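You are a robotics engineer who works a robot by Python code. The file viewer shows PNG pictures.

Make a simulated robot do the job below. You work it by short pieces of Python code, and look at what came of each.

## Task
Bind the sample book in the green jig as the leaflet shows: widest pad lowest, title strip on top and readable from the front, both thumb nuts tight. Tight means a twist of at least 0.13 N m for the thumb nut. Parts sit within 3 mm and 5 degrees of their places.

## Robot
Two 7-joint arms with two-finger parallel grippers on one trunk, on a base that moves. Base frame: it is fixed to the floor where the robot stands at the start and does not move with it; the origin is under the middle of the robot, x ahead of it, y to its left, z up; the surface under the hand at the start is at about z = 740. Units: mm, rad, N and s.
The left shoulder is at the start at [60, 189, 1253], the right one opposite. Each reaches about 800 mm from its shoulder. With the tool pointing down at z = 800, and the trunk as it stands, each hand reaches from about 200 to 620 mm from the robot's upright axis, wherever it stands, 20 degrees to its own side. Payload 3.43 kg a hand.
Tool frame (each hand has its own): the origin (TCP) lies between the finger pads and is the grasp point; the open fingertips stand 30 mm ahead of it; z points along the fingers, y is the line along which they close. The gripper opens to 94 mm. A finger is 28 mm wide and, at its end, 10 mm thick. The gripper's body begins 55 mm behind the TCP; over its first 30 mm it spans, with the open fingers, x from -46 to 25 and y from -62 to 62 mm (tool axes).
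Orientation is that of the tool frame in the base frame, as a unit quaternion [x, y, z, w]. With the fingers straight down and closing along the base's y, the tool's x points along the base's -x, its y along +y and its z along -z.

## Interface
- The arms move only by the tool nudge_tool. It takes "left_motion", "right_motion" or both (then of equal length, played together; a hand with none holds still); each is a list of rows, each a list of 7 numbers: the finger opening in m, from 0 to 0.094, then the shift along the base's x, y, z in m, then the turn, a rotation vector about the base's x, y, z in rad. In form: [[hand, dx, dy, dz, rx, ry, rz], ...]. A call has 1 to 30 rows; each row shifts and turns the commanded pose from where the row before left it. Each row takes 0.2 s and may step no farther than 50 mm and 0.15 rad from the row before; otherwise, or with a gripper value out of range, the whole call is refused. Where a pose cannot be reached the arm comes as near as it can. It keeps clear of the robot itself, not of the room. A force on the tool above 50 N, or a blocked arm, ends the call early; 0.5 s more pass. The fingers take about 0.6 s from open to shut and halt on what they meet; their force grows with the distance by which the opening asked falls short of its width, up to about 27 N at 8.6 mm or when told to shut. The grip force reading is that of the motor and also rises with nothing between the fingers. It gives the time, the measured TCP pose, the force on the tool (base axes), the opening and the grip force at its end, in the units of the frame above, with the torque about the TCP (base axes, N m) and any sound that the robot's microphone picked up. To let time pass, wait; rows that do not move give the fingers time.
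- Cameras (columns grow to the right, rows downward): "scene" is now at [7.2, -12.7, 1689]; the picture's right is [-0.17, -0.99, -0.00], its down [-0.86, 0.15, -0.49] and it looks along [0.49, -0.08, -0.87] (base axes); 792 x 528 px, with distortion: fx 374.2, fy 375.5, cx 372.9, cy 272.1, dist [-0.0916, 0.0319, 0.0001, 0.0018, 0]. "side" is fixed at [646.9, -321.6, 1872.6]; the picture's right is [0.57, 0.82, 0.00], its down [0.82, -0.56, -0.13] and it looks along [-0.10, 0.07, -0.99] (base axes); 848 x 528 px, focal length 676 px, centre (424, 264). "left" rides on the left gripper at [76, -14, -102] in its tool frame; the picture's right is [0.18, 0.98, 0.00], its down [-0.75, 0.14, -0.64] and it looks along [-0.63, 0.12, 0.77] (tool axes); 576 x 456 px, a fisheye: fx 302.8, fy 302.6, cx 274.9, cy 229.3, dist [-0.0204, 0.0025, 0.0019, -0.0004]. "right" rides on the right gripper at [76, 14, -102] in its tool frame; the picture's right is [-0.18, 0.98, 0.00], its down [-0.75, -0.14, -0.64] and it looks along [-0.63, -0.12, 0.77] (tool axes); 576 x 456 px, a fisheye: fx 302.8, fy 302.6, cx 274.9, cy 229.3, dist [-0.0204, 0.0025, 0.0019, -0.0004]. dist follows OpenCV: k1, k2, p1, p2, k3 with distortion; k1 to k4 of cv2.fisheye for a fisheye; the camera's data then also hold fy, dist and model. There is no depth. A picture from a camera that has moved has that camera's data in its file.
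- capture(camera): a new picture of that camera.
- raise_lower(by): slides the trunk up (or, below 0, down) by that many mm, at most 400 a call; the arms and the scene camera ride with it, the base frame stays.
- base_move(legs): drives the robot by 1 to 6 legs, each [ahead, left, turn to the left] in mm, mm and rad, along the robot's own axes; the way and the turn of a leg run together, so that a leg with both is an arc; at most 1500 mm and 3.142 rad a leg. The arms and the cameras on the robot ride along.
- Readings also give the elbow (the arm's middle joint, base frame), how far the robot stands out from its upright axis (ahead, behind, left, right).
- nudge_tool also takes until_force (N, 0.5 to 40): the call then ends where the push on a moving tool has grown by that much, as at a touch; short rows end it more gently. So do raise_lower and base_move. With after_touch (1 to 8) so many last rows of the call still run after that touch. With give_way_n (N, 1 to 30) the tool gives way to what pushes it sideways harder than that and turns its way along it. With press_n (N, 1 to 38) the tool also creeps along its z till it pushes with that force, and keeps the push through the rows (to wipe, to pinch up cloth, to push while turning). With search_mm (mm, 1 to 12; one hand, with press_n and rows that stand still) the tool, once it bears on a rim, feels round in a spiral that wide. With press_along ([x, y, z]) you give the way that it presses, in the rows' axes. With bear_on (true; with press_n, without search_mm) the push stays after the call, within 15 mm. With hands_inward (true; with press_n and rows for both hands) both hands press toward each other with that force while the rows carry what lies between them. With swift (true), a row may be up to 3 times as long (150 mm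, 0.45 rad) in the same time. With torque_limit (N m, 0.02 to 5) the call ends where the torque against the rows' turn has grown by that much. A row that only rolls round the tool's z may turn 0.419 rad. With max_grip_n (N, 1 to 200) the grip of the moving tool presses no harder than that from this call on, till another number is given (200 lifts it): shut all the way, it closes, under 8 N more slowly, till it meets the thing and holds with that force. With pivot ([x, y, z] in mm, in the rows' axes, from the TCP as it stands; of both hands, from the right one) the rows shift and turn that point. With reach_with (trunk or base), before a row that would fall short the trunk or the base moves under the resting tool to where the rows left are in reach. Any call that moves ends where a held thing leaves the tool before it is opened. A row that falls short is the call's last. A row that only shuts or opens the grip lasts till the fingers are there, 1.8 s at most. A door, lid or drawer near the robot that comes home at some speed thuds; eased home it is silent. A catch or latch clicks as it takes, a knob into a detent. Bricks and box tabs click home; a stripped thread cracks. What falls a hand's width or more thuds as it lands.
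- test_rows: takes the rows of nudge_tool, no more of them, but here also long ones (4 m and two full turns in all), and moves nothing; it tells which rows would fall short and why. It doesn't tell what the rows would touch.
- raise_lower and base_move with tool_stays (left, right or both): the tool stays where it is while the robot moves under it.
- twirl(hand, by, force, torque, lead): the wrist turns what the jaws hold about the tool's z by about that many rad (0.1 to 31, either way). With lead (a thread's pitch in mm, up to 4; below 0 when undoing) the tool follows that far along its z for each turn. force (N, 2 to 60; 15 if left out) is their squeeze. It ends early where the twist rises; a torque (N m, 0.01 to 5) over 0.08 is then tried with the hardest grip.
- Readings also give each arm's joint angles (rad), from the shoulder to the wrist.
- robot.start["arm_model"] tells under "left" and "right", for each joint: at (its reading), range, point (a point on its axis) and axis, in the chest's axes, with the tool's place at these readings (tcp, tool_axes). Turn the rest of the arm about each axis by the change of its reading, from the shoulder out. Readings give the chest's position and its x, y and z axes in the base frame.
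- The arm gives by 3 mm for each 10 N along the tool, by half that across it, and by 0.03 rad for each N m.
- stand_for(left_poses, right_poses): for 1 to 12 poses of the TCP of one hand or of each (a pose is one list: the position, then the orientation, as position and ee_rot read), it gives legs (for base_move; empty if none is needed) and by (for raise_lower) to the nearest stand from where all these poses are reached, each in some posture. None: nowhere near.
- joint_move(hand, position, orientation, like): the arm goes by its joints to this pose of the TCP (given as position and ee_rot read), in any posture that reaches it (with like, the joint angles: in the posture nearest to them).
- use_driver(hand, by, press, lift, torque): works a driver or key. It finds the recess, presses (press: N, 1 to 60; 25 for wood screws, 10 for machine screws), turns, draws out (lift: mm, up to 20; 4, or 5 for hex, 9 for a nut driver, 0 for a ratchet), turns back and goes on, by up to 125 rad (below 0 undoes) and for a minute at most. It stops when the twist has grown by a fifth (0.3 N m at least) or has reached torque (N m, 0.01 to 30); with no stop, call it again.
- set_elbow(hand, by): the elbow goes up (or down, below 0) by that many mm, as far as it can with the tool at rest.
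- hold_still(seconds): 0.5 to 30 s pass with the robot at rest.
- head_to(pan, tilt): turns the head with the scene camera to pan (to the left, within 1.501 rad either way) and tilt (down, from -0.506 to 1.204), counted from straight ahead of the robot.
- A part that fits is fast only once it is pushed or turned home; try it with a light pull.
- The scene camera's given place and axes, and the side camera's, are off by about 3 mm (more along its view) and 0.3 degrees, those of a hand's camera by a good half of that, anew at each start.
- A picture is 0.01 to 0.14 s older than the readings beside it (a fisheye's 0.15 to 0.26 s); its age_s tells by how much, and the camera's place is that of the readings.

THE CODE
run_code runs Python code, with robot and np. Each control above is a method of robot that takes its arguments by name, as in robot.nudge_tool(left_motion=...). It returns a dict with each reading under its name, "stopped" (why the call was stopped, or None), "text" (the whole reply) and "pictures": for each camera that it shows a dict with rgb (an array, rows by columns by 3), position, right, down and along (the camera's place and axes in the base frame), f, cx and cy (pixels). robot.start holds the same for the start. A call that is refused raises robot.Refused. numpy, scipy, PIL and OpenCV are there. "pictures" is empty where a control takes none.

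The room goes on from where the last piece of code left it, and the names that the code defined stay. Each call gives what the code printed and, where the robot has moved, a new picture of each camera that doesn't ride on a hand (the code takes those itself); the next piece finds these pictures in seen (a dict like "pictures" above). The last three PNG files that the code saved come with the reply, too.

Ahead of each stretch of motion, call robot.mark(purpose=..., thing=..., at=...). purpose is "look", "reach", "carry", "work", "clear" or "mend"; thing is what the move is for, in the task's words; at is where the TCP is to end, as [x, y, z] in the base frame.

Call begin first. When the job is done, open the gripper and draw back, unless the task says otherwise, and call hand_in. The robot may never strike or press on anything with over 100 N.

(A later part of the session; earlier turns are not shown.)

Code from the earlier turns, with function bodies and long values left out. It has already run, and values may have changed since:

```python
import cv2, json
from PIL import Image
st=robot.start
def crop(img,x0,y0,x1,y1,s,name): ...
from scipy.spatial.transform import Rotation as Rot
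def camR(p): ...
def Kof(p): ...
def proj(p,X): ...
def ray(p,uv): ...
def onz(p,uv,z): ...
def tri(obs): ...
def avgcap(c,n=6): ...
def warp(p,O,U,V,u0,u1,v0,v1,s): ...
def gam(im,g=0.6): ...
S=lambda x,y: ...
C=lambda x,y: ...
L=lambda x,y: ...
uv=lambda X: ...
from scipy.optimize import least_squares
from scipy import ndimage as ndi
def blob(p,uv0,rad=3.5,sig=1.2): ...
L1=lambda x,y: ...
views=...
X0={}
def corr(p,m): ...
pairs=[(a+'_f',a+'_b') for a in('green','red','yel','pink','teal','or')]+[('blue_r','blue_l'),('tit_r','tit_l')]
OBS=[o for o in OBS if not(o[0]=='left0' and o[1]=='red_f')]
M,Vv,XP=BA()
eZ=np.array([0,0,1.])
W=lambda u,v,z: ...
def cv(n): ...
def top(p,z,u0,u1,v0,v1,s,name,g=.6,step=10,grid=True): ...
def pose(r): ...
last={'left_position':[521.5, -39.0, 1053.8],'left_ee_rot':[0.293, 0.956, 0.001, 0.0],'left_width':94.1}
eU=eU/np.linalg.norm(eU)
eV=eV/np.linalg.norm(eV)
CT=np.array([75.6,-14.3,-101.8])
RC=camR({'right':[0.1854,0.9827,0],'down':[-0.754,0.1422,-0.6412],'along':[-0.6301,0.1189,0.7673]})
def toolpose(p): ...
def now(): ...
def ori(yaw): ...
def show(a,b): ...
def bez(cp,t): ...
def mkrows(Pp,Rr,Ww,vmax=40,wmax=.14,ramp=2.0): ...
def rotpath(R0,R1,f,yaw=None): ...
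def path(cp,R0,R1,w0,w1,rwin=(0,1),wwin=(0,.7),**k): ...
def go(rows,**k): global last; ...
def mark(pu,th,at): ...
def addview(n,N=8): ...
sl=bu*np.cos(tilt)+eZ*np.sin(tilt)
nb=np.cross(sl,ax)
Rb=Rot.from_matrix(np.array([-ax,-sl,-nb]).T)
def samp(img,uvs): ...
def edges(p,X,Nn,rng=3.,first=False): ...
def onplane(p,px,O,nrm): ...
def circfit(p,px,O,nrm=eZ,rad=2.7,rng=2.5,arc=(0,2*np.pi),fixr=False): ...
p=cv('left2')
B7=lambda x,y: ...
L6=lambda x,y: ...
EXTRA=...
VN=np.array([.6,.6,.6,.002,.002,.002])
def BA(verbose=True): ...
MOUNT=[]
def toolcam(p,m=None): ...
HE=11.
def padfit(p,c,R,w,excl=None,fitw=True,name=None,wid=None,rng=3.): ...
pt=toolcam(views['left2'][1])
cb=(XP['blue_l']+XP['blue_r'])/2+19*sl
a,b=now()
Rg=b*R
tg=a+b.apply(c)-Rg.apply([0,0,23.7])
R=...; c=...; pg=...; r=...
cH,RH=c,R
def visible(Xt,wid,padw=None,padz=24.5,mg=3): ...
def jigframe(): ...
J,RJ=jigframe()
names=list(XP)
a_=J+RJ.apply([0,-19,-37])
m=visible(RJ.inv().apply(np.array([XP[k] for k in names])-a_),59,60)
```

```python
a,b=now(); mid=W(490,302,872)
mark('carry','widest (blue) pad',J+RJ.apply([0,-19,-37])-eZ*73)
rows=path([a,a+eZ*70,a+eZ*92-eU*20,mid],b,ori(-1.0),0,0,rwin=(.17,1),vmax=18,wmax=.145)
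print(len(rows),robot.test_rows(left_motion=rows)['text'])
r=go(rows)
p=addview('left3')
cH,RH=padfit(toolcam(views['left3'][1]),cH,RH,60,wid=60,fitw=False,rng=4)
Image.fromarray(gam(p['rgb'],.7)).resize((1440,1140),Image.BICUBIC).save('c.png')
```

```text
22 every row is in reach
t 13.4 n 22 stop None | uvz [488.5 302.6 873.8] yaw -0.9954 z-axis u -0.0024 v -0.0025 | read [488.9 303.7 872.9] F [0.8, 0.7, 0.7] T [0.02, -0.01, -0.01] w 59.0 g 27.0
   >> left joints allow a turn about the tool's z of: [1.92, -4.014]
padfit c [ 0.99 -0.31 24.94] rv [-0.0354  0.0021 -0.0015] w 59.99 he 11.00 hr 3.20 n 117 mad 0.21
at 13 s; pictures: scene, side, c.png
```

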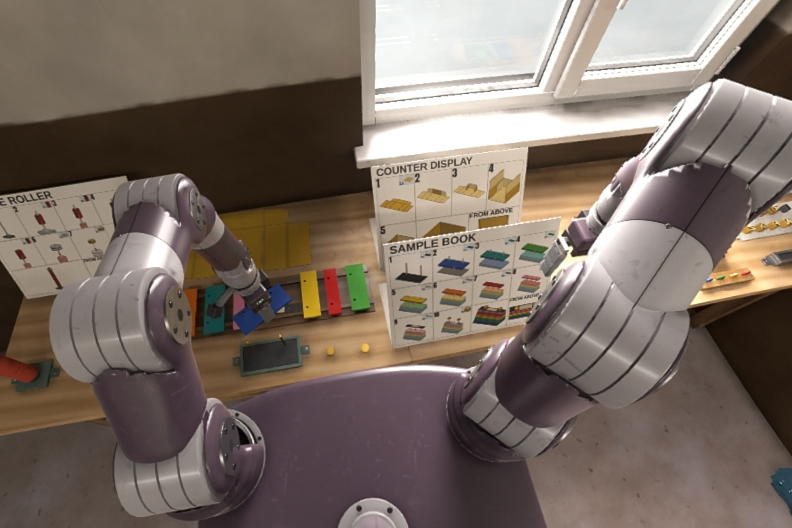

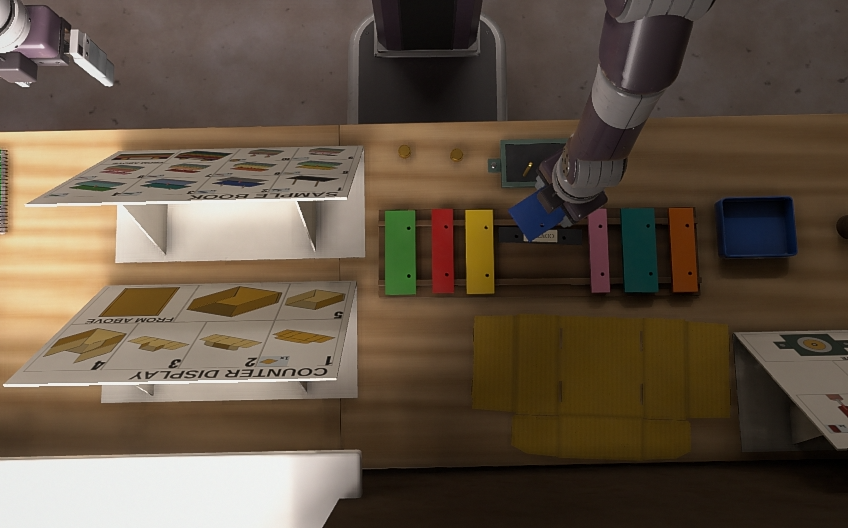

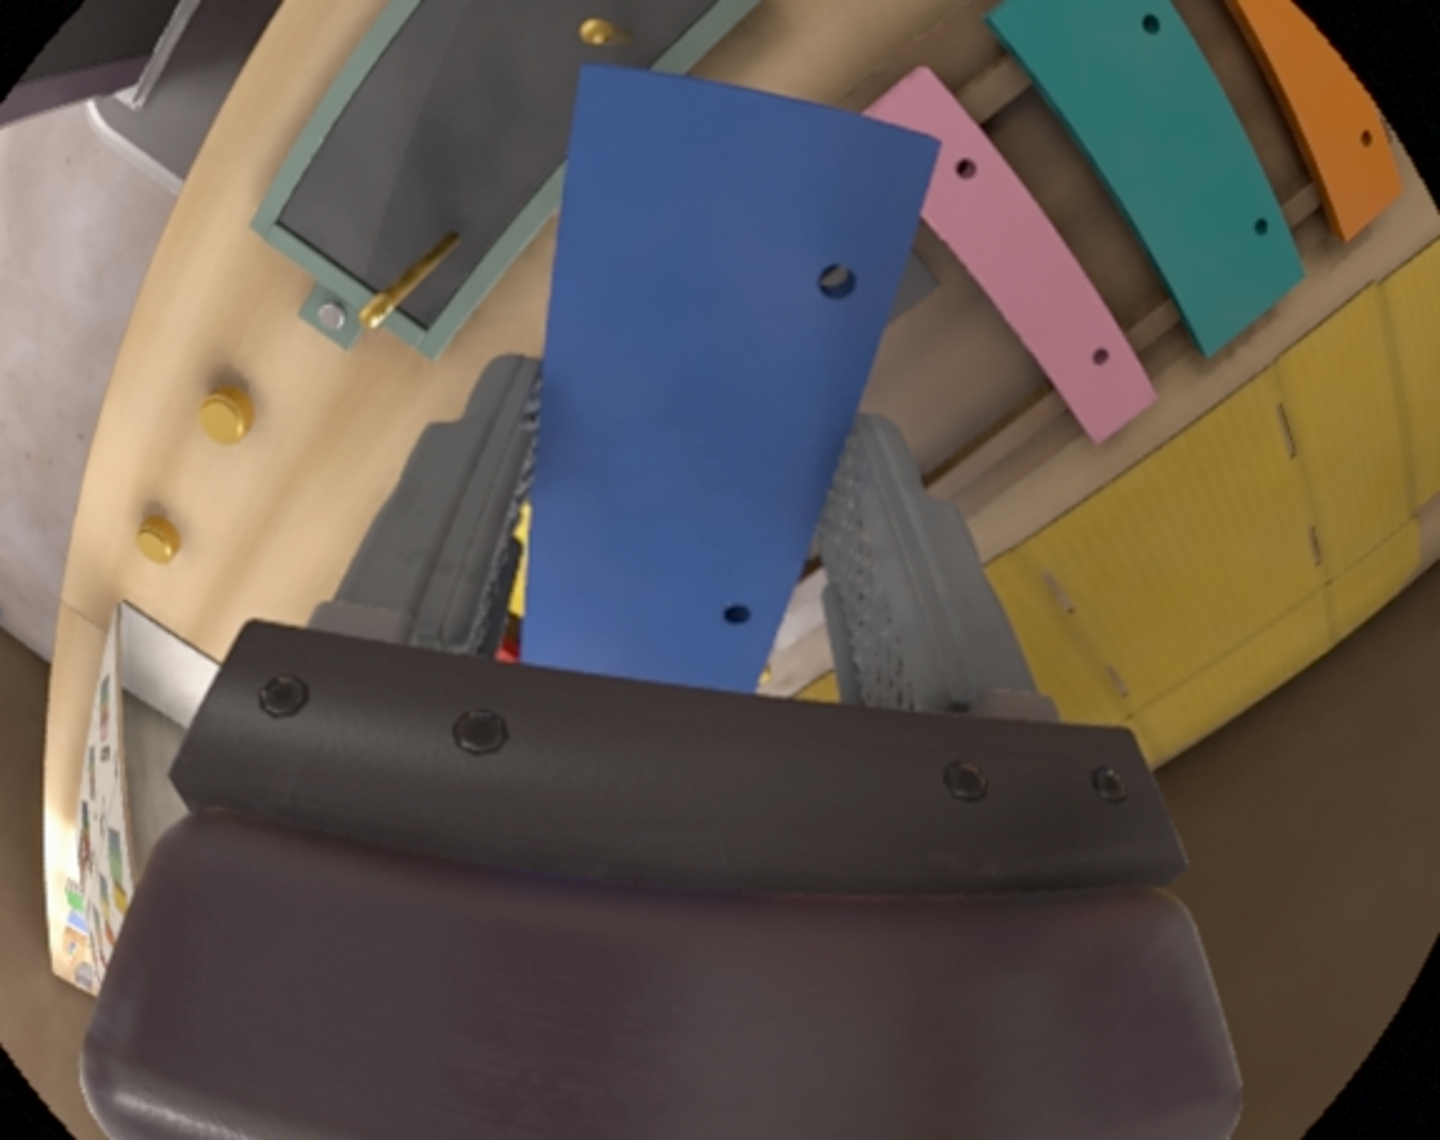

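```python
GAM=1.0
def samp(img,uvs):
    lut=128*(np.arange(256)/128.)**GAM
    return np.stack([ndi.map_coordinates(lut[img[...,c]],[uvs[...,1],uvs[...,0]],order=3,mode='nearest') for c in range(3)],-1)
for GAM in(1.,1.6,2.2):
    print(GAM)
    padfit(toolcam(views['left3'][1]),cH,RH,60,wid=60,fitw=True,rng=3)
    padfit(toolcam(pg),cH,RH,60,wid=60,fitw=True,rng=3)
    padfit(toolcam(views['left2'][1]),np.array([.4,1,56.5]),Rot.from_rotvec([.02,0,0]),60,wid=67,fitw=True,rng=3)
def zoom(p,items,name,h=22,s=10,g=.7,cols=3):
    "items: (centre point, list of 3D points to draw)"
    T=[]
    for it in items:
        pp=it[2] if len(it)>2 else p
        q=np.round(proj(pp,it[0])).astype(int); pad=np.pad(gam(pp['rgb'],g),((60,60),(60,60),(0,0)))
        im=cv2.resize(pad[q[1]-h+60:q[1]+h+60,q[0]-h+60:q[0]+h+60],None,fx=s,fy=s,interpolation=cv2.INTER_CUBIC)
        for x in proj(pp,np.atleast_2d(it[1])): cv2.circle(im,tuple(int(v) for v in np.round((x-q+h+.5)*s-.5)),1,(255,0,0),-1)
        T.append(im)
    while len(T)%cols: T.append(T[0]*0)
    Image.fromarray(np.vstack([np.hstack(T[i:i+cols]) for i in range(0,len(T),cols)])).save(name)
def ring(c,r,n=20):
    an=np.linspace(0,2*np.pi,n,endpoint=False); return np.vstack([c,c+r*(np.cos(an)[:,None]*eU+np.sin(an)[:,None]*eV)])
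GAM=2.2
p=cv('left3')
for k,px in {'pink_f':L1(965,168),'pink_b':L1(1100,356),'teal_f':L1(1151,23),'teal_b':L1(1261,226),'or_b':L1(1366,138)}.items():
    q,c,rad,sd=circfit(p,px,XP[k]); print(k,uv(c),uv(XP[k]),round(rad,2),round(sd,2)); OBS.append(('left3',k,q))
BA(False)
def postviz(vs,name):
    zoom(None,[(XP[f'post{s}_top'],np.vstack([ring(XP[f'post{s}_top'],2),ring(XP[f'post{s}_bot'],2.5)]),cv(v)) for s in 'LR' for v in vs],name,cols=len(vs))
postviz(['left1','left2','left3'],'a.png')
```

```text
1.0
padfit c [ 1.18 -0.12 23.19] rv [ 0.0195  0.0055 -0.0021] w 59.37 he 11.00 hr 3.22 n 118 mad 0.13
padfit c [ 1.24 -0.55 25.64] rv [-0.0792  0.0019 -0.0017] w 60.35 he 10.78 hr 3.12 n 116 mad 0.12
padfit c [ 0.36  1.06 56.54] rv [ 0.0299 -0.0049  0.0013] w 60.06 he 11.04 hr 3.12 n 162 mad 0.09
1.6
padfit c [ 1.09 -0.26 24.22] rv [-0.0148  0.003  -0.0018] w 59.73 he 10.93 hr 3.29 n 118 mad 0.13
padfit c [ 1.23 -0.38 24.93] rv [-0.0429  0.0039 -0.0022] w 59.89 he 10.80 hr 3.25 n 117 mad 0.09
padfit c [ 0.33  1.05 56.6 ] rv [ 0.0279 -0.0021  0.0005] w 59.80 he 10.94 hr 3.26 n 162 mad 0.07
2.2
padfit c [ 0.89 -0.11 24.18] rv [ 0.0045  0.0014 -0.0023] w 59.90 he 11.10 hr 3.40 n 118 mad 0.17
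padfit c [ 1.22 -0.33 24.67] rv [-0.0304  0.005  -0.0026] w 59.63 he 10.74 hr 3.37 n 116 mad 0.09
padfit c [ 0.3   1.04 56.71] rv [ 0.0258 -0.0005  0.    ] w 59.59 he 10.84 hr 3.37 n 162 mad 0.09
pink_f [511.3 391.  764.7] [511.7 389.9 764.7] 3.33 0.05
pink_b [591.1 391.2 764.7] [591.6 390.9 764.7] 3.3 0.07
teal_f [511.3 470.3 764.7] [510.8 469.2 764.7] 3.37 0.05
teal_b [591.  470.7 764.7] [590.7 470.1 764.7] 3.29 0.07
or_b [591.1 535.  764.7] [590.  534.7 764.7] 3.32 0.12
at 13 s; pictures: a.png
```

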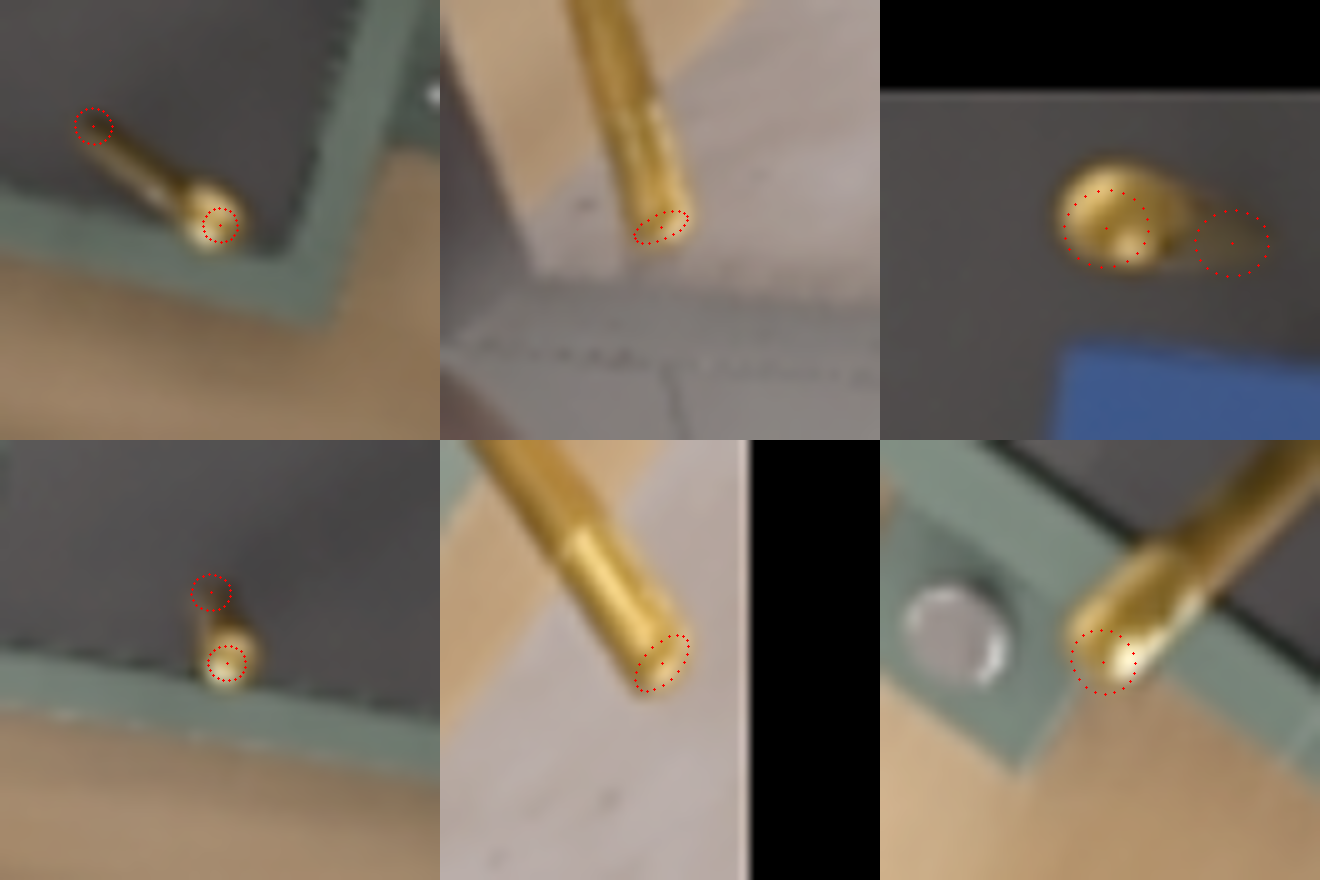

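```python
GAM=1.75
p=cv('left3')
OBS.append(('left3','postL_top',proj(p,XP['postL_top'])+[.2,-1.5]))
OBS.append(('left3','postR_top',proj(p,XP['postR_top'])+[.3,-2.1]))
OBS.append(('left3','postL_bot',proj(p,XP['postL_bot'])+[-.1,-.5]))
BA()
postviz(['left1','left2','left3'],'a.png')
cH,RH=padfit(toolcam(views['left3'][1]),cH,RH,59.8,wid=60,fitw=False,rng=3)
J,RJ=jigframe(); print(show(J,RJ))
def holemid(c,R,w): return c+R.apply([0,w/2-11,8])
Rt=RJ*RH.inv(); tg=J+eZ*5-Rt.apply(holemid(cH,RH,60)); print('aim',show(tg,Rt))
a,b=now()
r=go(path([a,tg+eZ*10+eU*15,tg],b,Rt,0,0,rwin=(0,.85),vmax=25))
p=addview('left4')
Image.fromarray(gam(p['rgb'],.7)).resize((1440,1140),Image.BICUBIC).save('c.png')
```

```text
side0 20 rms 0.16 max 0.65 postR_top [-0.01  0.01  0.05 -0.02  0.24 -0.07]
scene0 16 rms 0.11 max 0.31 postR_bot [-0.04  0.05  0.03  0.14 -0.02 -0.06]
scene1 13 rms 0.08 max 0.18 red_b [0.03 0.02 0.02 0.22 0.07 0.17]
left0 12 rms 0.26 max 0.74 postL_bot [ 0.52  0.1  -0.55  0.51  1.36 -0.55]
left1 16 rms 0.09 max 0.22 tit_r [ 0.02  0.21 -0.23  0.66  1.32 -2.5 ]
left2 9 rms 0.2 max 0.66 postR_bot [-0.29 -0.63  0.9  -0.42  0.01 -0.57]
left3 8 rms 0.18 max 0.5 postR_top [-0.1   0.42 -0.02  0.6  -2.37  5.58]
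side [-0.18  0.19  5.26 -0.11  1.51 -0.42] [2.4  2.57 2.1  2.76 2.67 2.61]
scene [-0.07  1.64  4.68  2.33  0.34  0.73] [2.23 2.28 2.02 2.44 2.42 2.27]
left [0.61 0.59 0.5  3.19 0.95 1.5 ] [0.51 1.02 1.4  1.53 1.62 1.83]
blue_l [568.1 336.  757.7] [0.5 0.5 1.8]
blue_r [568.8 256.  758.2] [0.5 0.5 1.8]
green_b [594.8  73.6 763.7] [0.7 0.6 1.8]
green_f [514.8  73.1 763.7] [0.7 0.6 1.8]
or_b [590.4 535.3 763.7] [0.7 0.7 1.8]
or_f [510.4 534.6 763.7] [0.7 0.6 1.8]
pink_b [591.8 391.4 763.7] [0.5 0.6 1.8]
pink_f [511.8 390.6 763.7] [0.5 0.5 1.8]
postL_bot [419.8 347.8 753.1] [0.5 0.5 1.8]
postL_top [419.8 347.8 821.9] [0.5 0.5 1.7]
postR_bot [421.7 267.8 753.1] [0.5 0.5 1.8]
postR_top [421.7 267.8 821.9] [0.5 0.5 1.7]
red_b [592.5 136.  763.7] [0.7 0.6 1.8]
red_f [512.5 135.2 763.7] [0.6 0.6 1.8]
teal_b [591.1 470.9 763.7] [0.6 0.6 1.8]
teal_f [511.1 470.  763.7] [0.6 0.6 1.8]
tit_l [533.4 332.4 751.9] [0.6 0.5 1.9]
tit_r [529.6 252.5 752.1] [0.5 0.5 1.8]
yel_b [593.7 202.2 763.7] [0.6 0.5 1.8]
yel_f [513.7 201.5 763.7] [0.6 0.5 1.8]
padfit c [ 0.38  0.18 24.91] rv [-0.0079  0.0027 -0.003 ] w 59.80 he 11.00 hr 3.32 n 117 mad 0.14
uvz [420.7 307.8 821.9] yaw -1.5467 z-axis u 0.0000 v 0.0000
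aim uvz [401.8 307.  859.8] yaw -1.5496 z-axis u -0.0078 v -0.0028
t 15.3 n 7 stop None | uvz [402.6 307.7 858.5] yaw -1.5490 z-axis u -0.0086 v -0.0010 | read [402.5 307.5 859.3] F [-0.8, 0.4, -0.5] T [-0.01, -0.03, 0.06] w 59.0 g 26.7
   >> left joints allow a turn about the tool's z of: [4.189, -6.283]
at 15 s; pictures: scene, side, a.png, c.png
```

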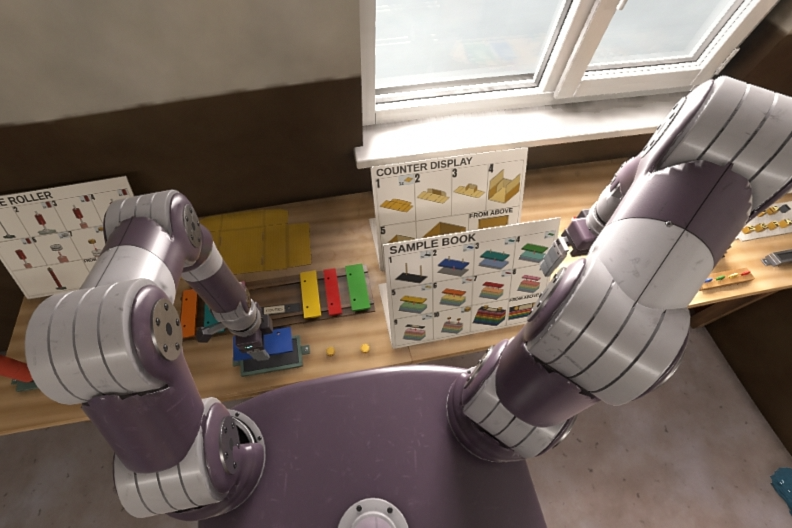

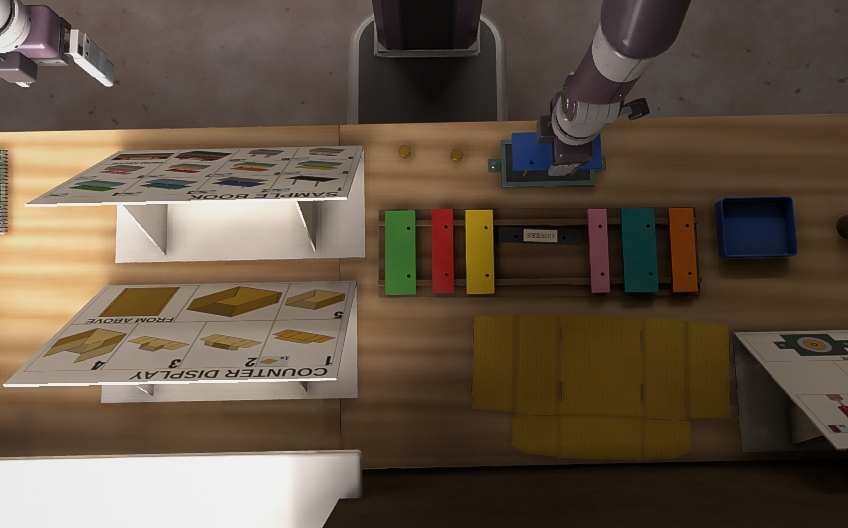

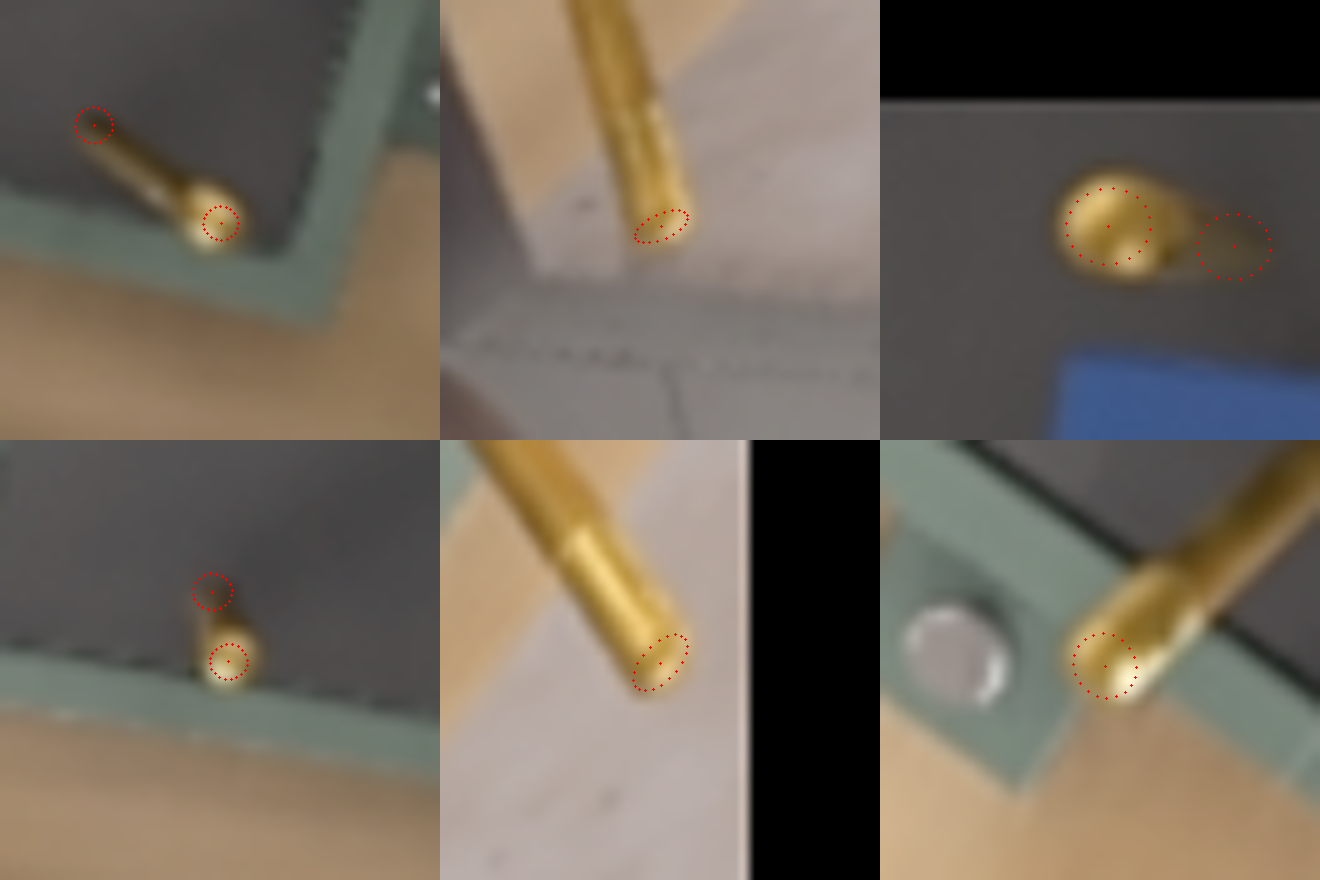

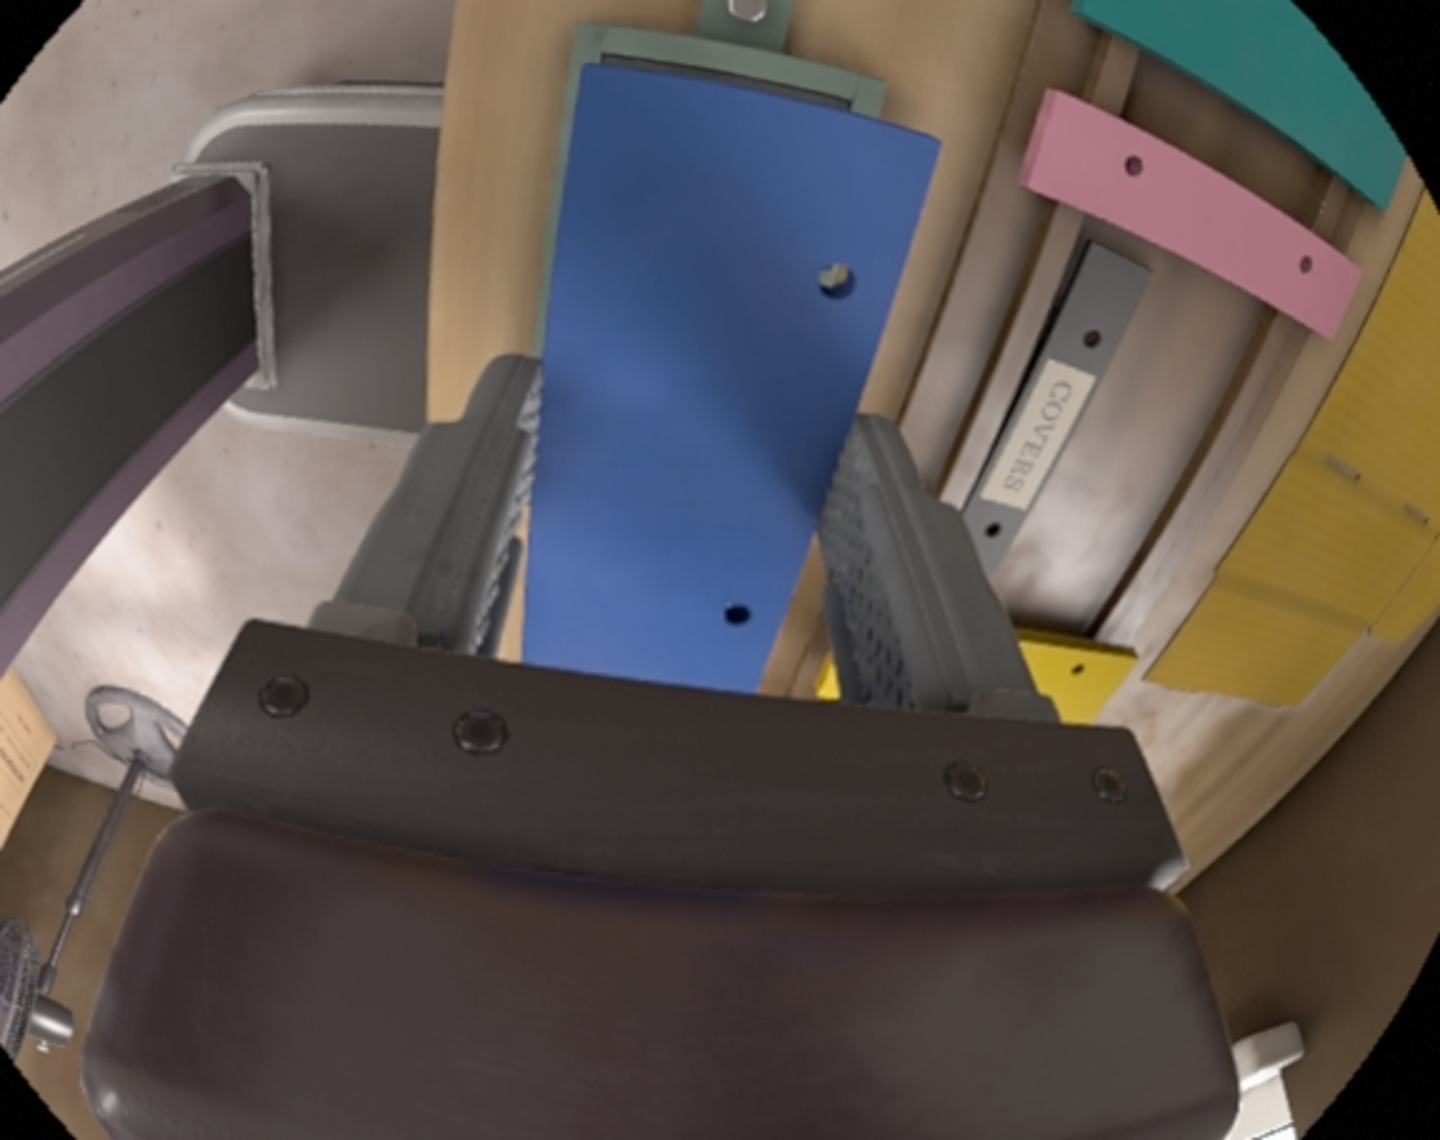

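```python
def linefit(p,A,B,Nn,rng=3,n=14,first=True,vis=None):
    t=np.linspace(0,1,n)[:,None]; X=A+(B-A)*t; T=(B-A)/np.linalg.norm(B-A)
    q,nn,sg=edges(p,np.stack([X,np.tile(T,(n,1))],1),np.tile(Nn,(n,1)),rng,first)
    m=sg>3
    if vis is not None: m&=vis(X)
    if m.sum()<2: return None
    return np.median((onz(p,q[m],A[2])-X[m])@Nn)
J,RJ=jigframe(); jx,jy,_=RJ.as_matrix().T
JC={'jin_fl':(1,-1),'jin_bl':(1,1),'jin_fr':(-1,-1),'jin_br':(-1,1)}
for k,(sx,sy) in JC.items():
    X0[k]=XP[k]=np.r_[(J+jx*sx*70.5+jy*(-19+sy*32.5))[:2],753.5]
def viewvis(v,wid,padw,padz=24.7,mg=0):
    p=cv(v); pt=toolcam(views[v][1])
    return lambda X:visible((X-p['position'])@camR(p).T@camR(pt)+pt['position'],wid,padw,padz,mg)
def corner(v,k,vis=None,ln=14):
    p=cv(v); sx,sy=JC[k]; c=XP[k].copy()
    for it in range(2):
        d1=linefit(p,c-jy*sy*2,c-jy*sy*ln,-jx*sx,vis=vis,rng=4-2*it); d2=linefit(p,c-jx*sx*1.5,c-jx*sx*ln,-jy*sy,vis=vis,rng=4-2*it,n=26)
        if d1 is None or d2 is None: return None
        c=c-jx*sx*d1-jy*sy*d2
    return proj(p,c),c
p=cv('left4')
for k in['pink_f','pink_b','tit_l','tit_r','yel_b']:
    px={'pink_f':L1(1134,165),'pink_b':L1(1306,264),'tit_l':L1(1092,338),'tit_r':L1(992,529),'yel_b':L1(1077,668)}[k]
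    q,c,rad,sd=circfit(p,px,XP[k],rad=3.2,rng=1.75); print(k,uv(c),uv(XP[k]),round(rad,2),round(sd,2)); OBS.append(('left4',k,q))
BA(False)
items=[]; new=[]
for v,ks,vis in[('left1',list(JC),None),('left2',['jin_br','jin_fl'],None),('left3',['jin_fr','jin_br'],None),('left4',['jin_fl','jin_bl'],viewvis('left4',59,60)),('left0',['jin_fl','jin_bl'],None)]:
    for k in ks:
        o=corner(v,k,vis,9 if v=='left3' else 14)
        if o: print(v,k,uv(o[1])); new.append((v,k,o[0])); items.append((o[1],o[1],cv(v)))
zoom(None,items,'a.png',h=15,cols=4)
```

```text
pink_f [510.3 391.7 763.7] [511.8 390.6 763.7] 3.23 0.05
pink_b [589.7 393.  763.7] [591.8 391.4 763.7] 3.21 0.07
tit_l [527.7 334.2 751.9] [533.4 332.4 751.9] 3.38 0.08
tit_r [525.5 255.  752.1] [529.6 252.5 752.1] 3.37 0.1
yel_b [592.7 204.5 763.7] [593.7 202.2 763.7] 3.17 0.12
left1 jin_fl [365.1 378.2 753.5]
left1 jin_bl [431.  379.5 753.5]
left1 jin_fr [367.7 236.3 753.5]
left1 jin_br [434.6 237.5 753.5]
left2 jin_br [433.  237.6 753.5]
left2 jin_fl [364.2 379.1 753.5]
left3 jin_fr [367.7 235.3 753.5]
left3 jin_br [434.1 236.7 753.5]
left4 jin_bl [432.2 379.1 753.5]
left0 jin_fl [364.1 376.5 753.5]
left0 jin_bl [439.6 378.6 753.5]
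at 15 s; pictures: a.png
```

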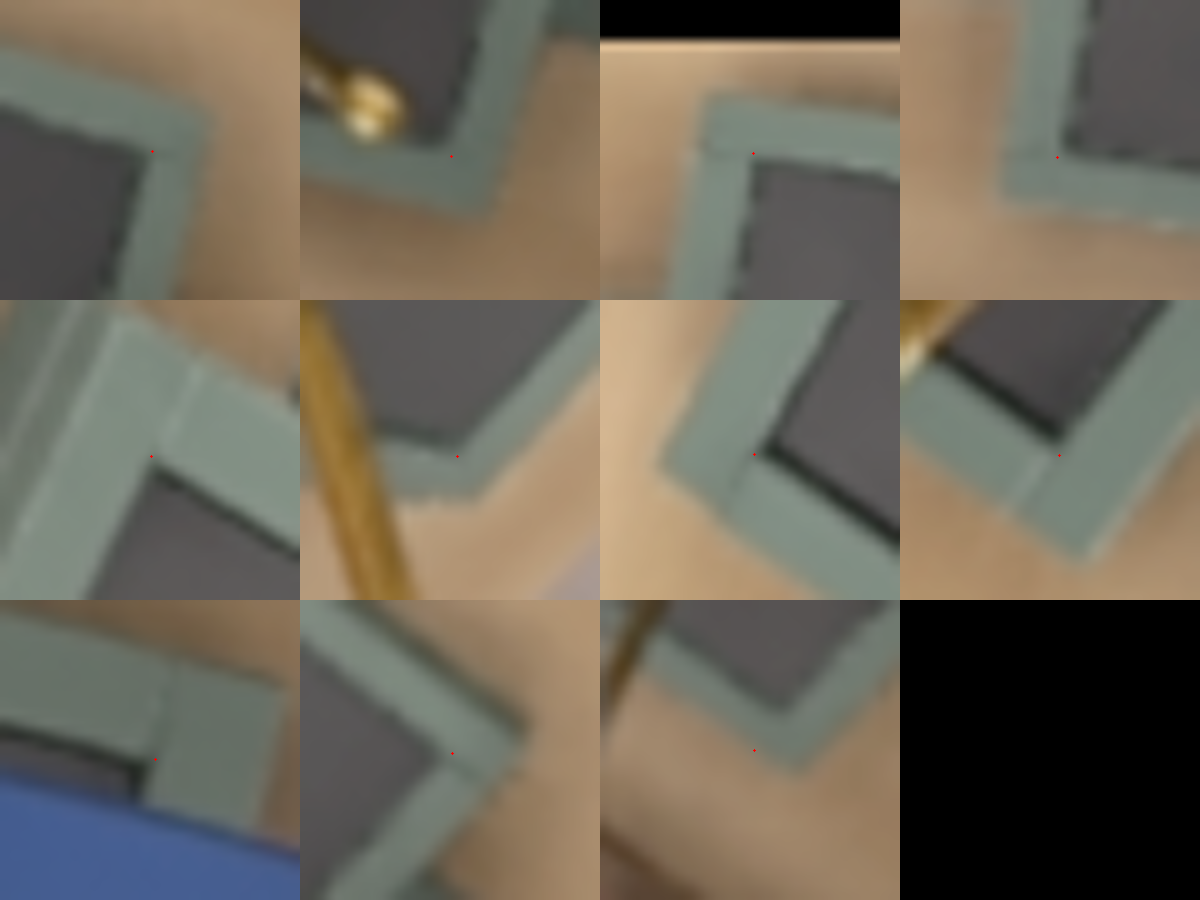

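```python
OBS=[(v,k.replace('tit','tit2') if v=='left4' else k,o) for v,k,o in OBS]
ps=avgcap('side',3); psc=corr(ps,M['side']+Vv['side0'])
for s_ in 'lr':
    X0['tit2_'+s_]=XP['tit_'+s_]-eU*2
    q=blob(ps,proj(psc,X0['tit2_'+s_]),4); q=blob(ps,q,4); OBS.append(('side0','tit2_'+s_,q))
pairs.append(('tit2_r','tit2_l'))
BA()
pgc=corr(pg,M['left'])
print('at grip',uv(circfit(pgc,[(1185+500)/4-.5,525/4-.5],XP['tit_r'])[1]))
def held(v,w,c,R,name=None):
    pt=toolcam(views[v][1]); c,R=padfit(pt,c,R,w-.2,wid=w,fitw=False,rng=3,name=name)
    p=cv(v); T=camR(p).T@camR(pt); b=Rot.from_matrix(T); a=p['position']-T@pt['position']
    for s_,k in((1,'postL_top'),(-1,'postR_top')):
        h=a+b.apply(c+R.apply([40*s_,w/2-.1-11,8])); print(k,'hole-post uvz',np.round([(h-XP[k])@e for e in(eU,eV,eZ)],2))
    print('tool',show(a,b)); print('pad ',show(a+b.apply(c),b*R))
    return a,b,c,R
a,b,cH,RH=held('left4',60,cH,RH)
psc=corr(ps,M['side']+Vv['side0'])
hs=[a+b.apply(cH+RH.apply([40*s_,18.9,0])) for s_ in(1,-1)]
q=blob(ps,proj(psc,hs[1]),4); print('side hole R',uv(onz(psc,q,hs[1][2])),uv(hs[1]))
zoom(None,[(hs[0],np.vstack([ring(hs[0],3.25),ring(XP['postL_top'],2.3)]),cv('left4')),(hs[0],ring(hs[0],3.25),psc),(hs[1],ring(hs[1],3.25),psc)],'a.png',h=16,s=14)
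```

```text
side0 22 rms 0.15 max 0.67 postR_top [-0.01  0.    0.05 -0.    0.22 -0.05]
scene0 16 rms 0.11 max 0.32 postR_bot [-0.04  0.04  0.03  0.12  0.03 -0.07]
scene1 13 rms 0.08 max 0.18 red_b [0.04 0.02 0.02 0.29 0.06 0.2 ]
left0 12 rms 0.25 max 0.75 postL_bot [ 0.55  0.13 -0.55  0.58  1.   -0.05]
left1 16 rms 0.08 max 0.22 tit_r [ 0.03  0.13 -0.2   0.46  0.99 -1.79]
left2 9 rms 0.2 max 0.66 postR_bot [-0.39 -0.74  1.13 -0.07 -0.28  0.31]
left3 8 rms 0.16 max 0.44 postR_top [-0.12  0.03 -0.08  0.02 -2.4   6.73]
left4 5 rms 0.05 max 0.1 yel_b [ 0.11  0.55 -0.1   0.11  1.03 -3.03]
side [-0.14  0.11  5.53 -0.02  1.36 -0.33] [2.39 2.56 2.07 2.75 2.66 2.59]
scene [-0.07  1.73  4.9   2.54  0.56  0.8 ] [2.23 2.29 1.97 2.44 2.41 2.24]
left [0.8  0.64 0.9  2.54 1.04 0.71] [0.44 1.03 1.35 1.37 1.57 1.77]
blue_l [568.  336.3 757.1] [0.4 0.5 1.7]
blue_r [568.8 256.3 757.5] [0.5 0.4 1.8]
green_b [594.7  73.8 763. ] [0.7 0.5 1.7]
green_f [514.8  73.3 763.1] [0.6 0.6 1.7]
or_b [590.3 535.7 763.1] [0.6 0.7 1.7]
or_f [510.3 535.  763. ] [0.6 0.6 1.7]
pink_b [591.7 391.8 763. ] [0.5 0.5 1.7]
pink_f [511.7 390.9 763.1] [0.4 0.4 1.7]
postL_bot [419.7 348.  752.5] [0.5 0.4 1.8]
postL_top [419.7 348.1 821.3] [0.5 0.4 1.7]
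postR_bot [421.6 268.  752.5] [0.5 0.5 1.8]
postR_top [421.6 268.1 821.3] [0.4 0.4 1.7]
red_b [592.4 136.3 763.1] [0.6 0.5 1.7]
red_f [512.4 135.5 763. ] [0.6 0.5 1.7]
teal_b [591.  471.3 763. ] [0.5 0.6 1.7]
teal_f [511.  470.4 763.1] [0.5 0.5 1.7]
tit2_l [529. 333. 751.] [0.5 0.5 1.8]
tit2_r [526.8 253.1 750.8] [0.5 0.5 1.8]
tit_l [533.3 332.7 751.3] [0.5 0.5 1.9]
tit_r [529.5 252.8 751.5] [0.5 0.4 1.8]
yel_b [593.6 202.5 763.1] [0.5 0.5 1.7]
yel_f [513.6 201.7 763.1] [0.5 0.4 1.7]
at grip [527.3 251.7 751.5]
padfit c [-2.000e-02  6.300e-01  2.451e+01] rv [ 0.0413  0.0006 -0.001 ] w 59.81 he 11.00 hr 3.31 n 119 mad 0.11
postL_top hole-post uvz [ 1.1  -0.43  4.2 ]
postR_top hole-post uvz [ 0.73 -0.44  4.22]
tool uvz [402.6 307.3 859. ] yaw -1.5520 z-axis u -0.0075 v -0.0009
pad  uvz [403.1 307.3 834.5] yaw -1.5509 z-axis u -0.0487 v -0.0010
side hole R [423.3 268.  833.5] [422.8 267.7 833.5]
at 15 s; pictures: a.png
```

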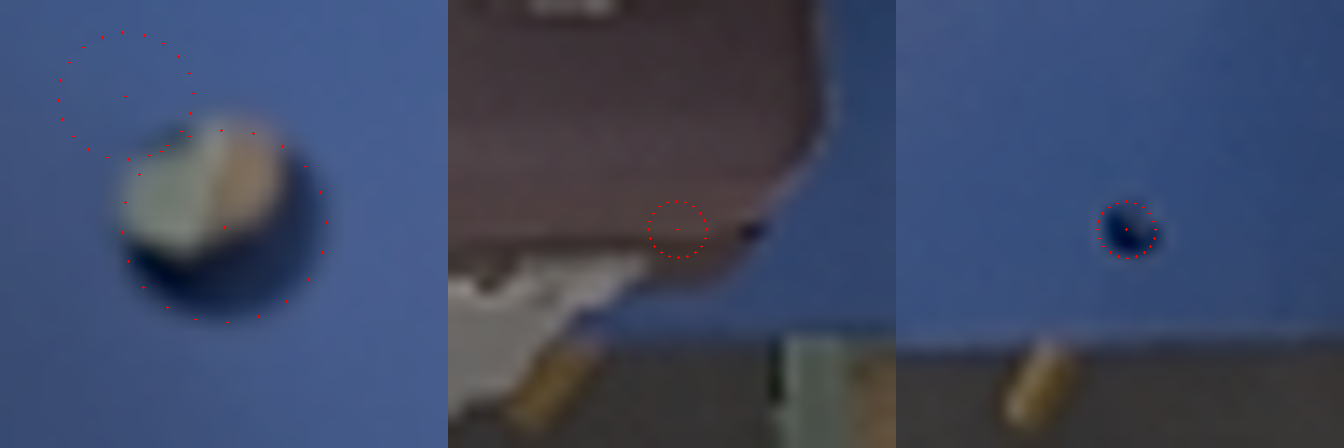

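```python
def padfit(p,c,R,w,wid=None,rng=3.,roll=None,name=None,quiet=False,excl=None):
    "as before, with a free edge bias and an optional prior on the roll about the pad's length"
    eb,hr=-.1,3.27
    xs=np.arange(-66,66.1,3); ys=np.linspace(-w/2+3,w/2-3,12); an=np.linspace(0,2*np.pi,32,endpoint=False)
    E=[([x,s*w/2,0],[0,s,0],[0,0,0],[1,0,0],[0,s,0],0 if s>0 else 1) for s in(1,-1) for x in xs]
    E+=[([70*s,y,0],[s,0,0],[0,0,0],[0,1,0],[s,0,0],2 if s>0 else 3) for s in(1,-1) for y in ys]
    E+=[([40*s,w/2-11,0],[0,0,0],[np.cos(t),np.sin(t),0],[-np.sin(t),np.cos(t),0],[-np.cos(t),-np.sin(t),0],4 if s>0 else 5) for s in(1,-1) for t in an]
    A,Bw,Br,Tn,Nn,tag=[np.array([e[i] for e in E],float) for i in range(6)]
    pts=lambda eb,hr:A+Bw*eb+Br*hr
    for it in range(4):
        X=c+R.apply(pts(eb,hr)); q,n,sg=edges(p,np.stack([X,R.apply(Tn)],1),R.apply(Nn),rng if it<1 else 1.75,first=True)
        m=(sg>2)&(q[:,1]>3)
        if wid is not None: m&=visible(X,wid,mg=2)
        if excl is not None: m&=~excl(A,tag)
        def f(x):
            R2=Rot.from_rotvec(x[3:6])*R; Y=c+x[:3]+R2.apply(pts(x[6],x[7])[m])
            e=((proj(p,Y)-q[m])*n[m]).sum(1); fs=.3 if it else 1.
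            e=np.sign(e)*fs*np.sqrt(np.log1p((e/fs)**2))
            return np.r_[e,(x[6]+.1)*.5,0 if roll is None else (R2.as_rotvec()[0]-roll)*150]
        s=least_squares(f,[0,0,0,0,0,0,eb,hr])
        c=c+s.x[:3]; R=Rot.from_rotvec(s.x[3:6])*R; eb,hr=s.x[6:]
    if name:
        im=cv2.resize(gam(p['rgb'],.7),None,fx=3,fy=3,interpolation=cv2.INTER_CUBIC)
        for qq,mm in zip(proj(p,c+R.apply(pts(eb,hr))),m): cv2.circle(im,tuple(int(v) for v in np.round((qq+.5)*3-.5)),1,(255,255,255) if mm else (255,0,0),-1)
        Image.fromarray(im[0:900,200:1700]).save(name)
    if not quiet: print('padfit c',c.round(2),'rv',R.as_rotvec().round(4),'eb %.2f hr %.2f'%(eb,hr),'n',m.sum(),'mad %.2f'%np.median(np.abs(s.fun)))
    return c,R
np.set_printoptions(suppress=True)
LM=['pink_f','pink_b','tit2_l','tit2_r','yel_b','yel_f','teal_f','teal_b','or_f','or_b','red_f','red_b','green_f','green_b']
vc=[4]
def localise(wid,padw,padz=24.5,N=6):
    vc[0]+=1; v=f'left{vc[0]}'; addview(v,N)
    for it in range(2):
        vis=viewvis(v,wid,padw,padz,mg=2); p=cv(v); ob=[]
        for k in LM:
            if not vis(XP[k][None])[0]: continue
            try: q,c,rad,sd=circfit(p,proj(p,XP[k]),XP[k],rad=3.25,rng=3.5 if it==0 else 1.75)
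            except Exception as e: continue
            if abs(rad-3.27)<.3 and sd<.25: ob.append((k,q))
        def f(x): return np.r_[x,((proj(corr(views[v][1],M['left']+x*VN*[1,1,1,1.3,1.3,2]),np.array([XP[k] for k,q in ob]))-[q for k,q in ob])/.15).ravel()]
        s=least_squares(f,np.zeros(6),loss='soft_l1',f_scale=3); Vv[v]=s.x*VN*[1,1,1,1.3,1.3,2]
    print(v,[k for k,q in ob],'res',np.abs(s.fun[6:]*.15).max().round(2),s.x.round(1))
    OBS.extend((v,k,q) for k,q in ob)
    return v
def truetool(v):
    pt=toolcam(views[v][1]); p=cv(v); T=camR(p).T@camR(pt); return p['position']-T@pt['position'],Rot.from_matrix(T)
def held(v,w,c,R,name=None,th=8,roll=0.,excl=None):
    c,R=padfit(toolcam(views[v][1]),c,R,w,wid=w,roll=roll,name=name,excl=excl)
    a,b=truetool(v); H=[]
    for s_,k in((1,'postL_top'),(-1,'postR_top')):
        h=a+b.apply(c+R.apply([40*s_,w/2-11,th])); H.append(h); print(k,'hole-post uvz',np.round([(h-XP[k])@e for e in(eU,eV,eZ)],2))
    print('tool',show(a,b)); print('pad ',show(a+b.apply(c),b*R))
    return a,b,c,R
def aim(c,R,w,gap,th=8):
    J,RJ=jigframe(); Rt=RJ*R.inv(); return J+eZ*gap-Rt.apply(c+R.apply([0,w/2-11,th])),Rt
a,b,cH,RH=held('left4',60,cH,RH)
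tg,Rt=aim(cH,RH,60,2.0); print('aim',show(tg,Rt))
r=go(path([a,tg],b,Rt,0,0,ramp=1))
v=localise(59,60); a,b,cH,RH=held(v,60,cH,RH,'b.png')
def sidecheck(a,b,c,R,w,v):
    ps=avgcap('side',2); psc=corr(ps,M['side']+Vv['side0'])
    hs=[a+b.apply(c+R.apply([40*s_,w/2-11,0])) for s_ in(1,-1)]
    q=blob(ps,proj(psc,hs[1]),4); print('side hole R',uv(onz(psc,q,hs[1][2])),uv(hs[1]))
    zoom(None,[(hs[0],np.vstack([ring(hs[0],3.25),ring(XP['postL_top'],2.3)]),cv(v)),(hs[1],np.vstack([ring(hs[1],3.25),ring(XP['postR_top'],2.3)]),cv(v)),(hs[1],ring(hs[1],3.25),psc)],'a.png',h=16,s=12)
sidecheck(a,b,cH,RH,60,v)
```

```text
padfit c [ 0.04  0.44 25.17] rv [ 0.0005  0.0014 -0.0016] eb -0.11 hr 3.32 n 133 mad 0.09
postL_top hole-post uvz [ 1.33 -0.34  4.33]
postR_top hole-post uvz [ 1.   -0.35  4.29]
tool uvz [402.6 307.3 859. ] yaw -1.5520 z-axis u -0.0075 v -0.0009
pad  uvz [402.9 307.3 833.8] yaw -1.5504 z-axis u -0.0080 v 0.0005
aim uvz [401.2 307.6 856.5] yaw -1.5479 z-axis u 0.0005 v -0.0014
t 16.1 n 2 stop None | uvz [401.3 310.1 857.6] yaw -1.5481 z-axis u 0.0000 v -0.0016 | read [400.8 307.5 856.8] F [0.3, -0.8, -0.5] T [0.02, -0.01, 0.01] w 59.0 g 26.8
   >> left joints allow a turn about the tool's z of: [4.189, -6.283]
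left5 ['pink_f', 'pink_b', 'tit2_l', 'tit2_r', 'yel_b'] res 0.15 [-0.4  1.2  2.4 -0.   1.1 -0.6]
padfit c [ 0.04  0.45 25.21] rv [ 0.0005  0.0009 -0.0016] eb -0.09 hr 3.33 n 133 mad 0.09
postL_top hole-post uvz [-0.05  0.87  2.35]
postR_top hole-post uvz [-0.34  0.86  2.42]
tool uvz [401.  308.6 857. ] yaw -1.5517 z-axis u -0.0007 v -0.0017
pad  uvz [401.5 308.6 831.8] yaw -1.5501 z-axis u -0.0012 v -0.0008
side hole R [420.6 269.3 831.8] [421.3 269.  831.8]
at 16 s; pictures: scene, side, b.png, a.png
```

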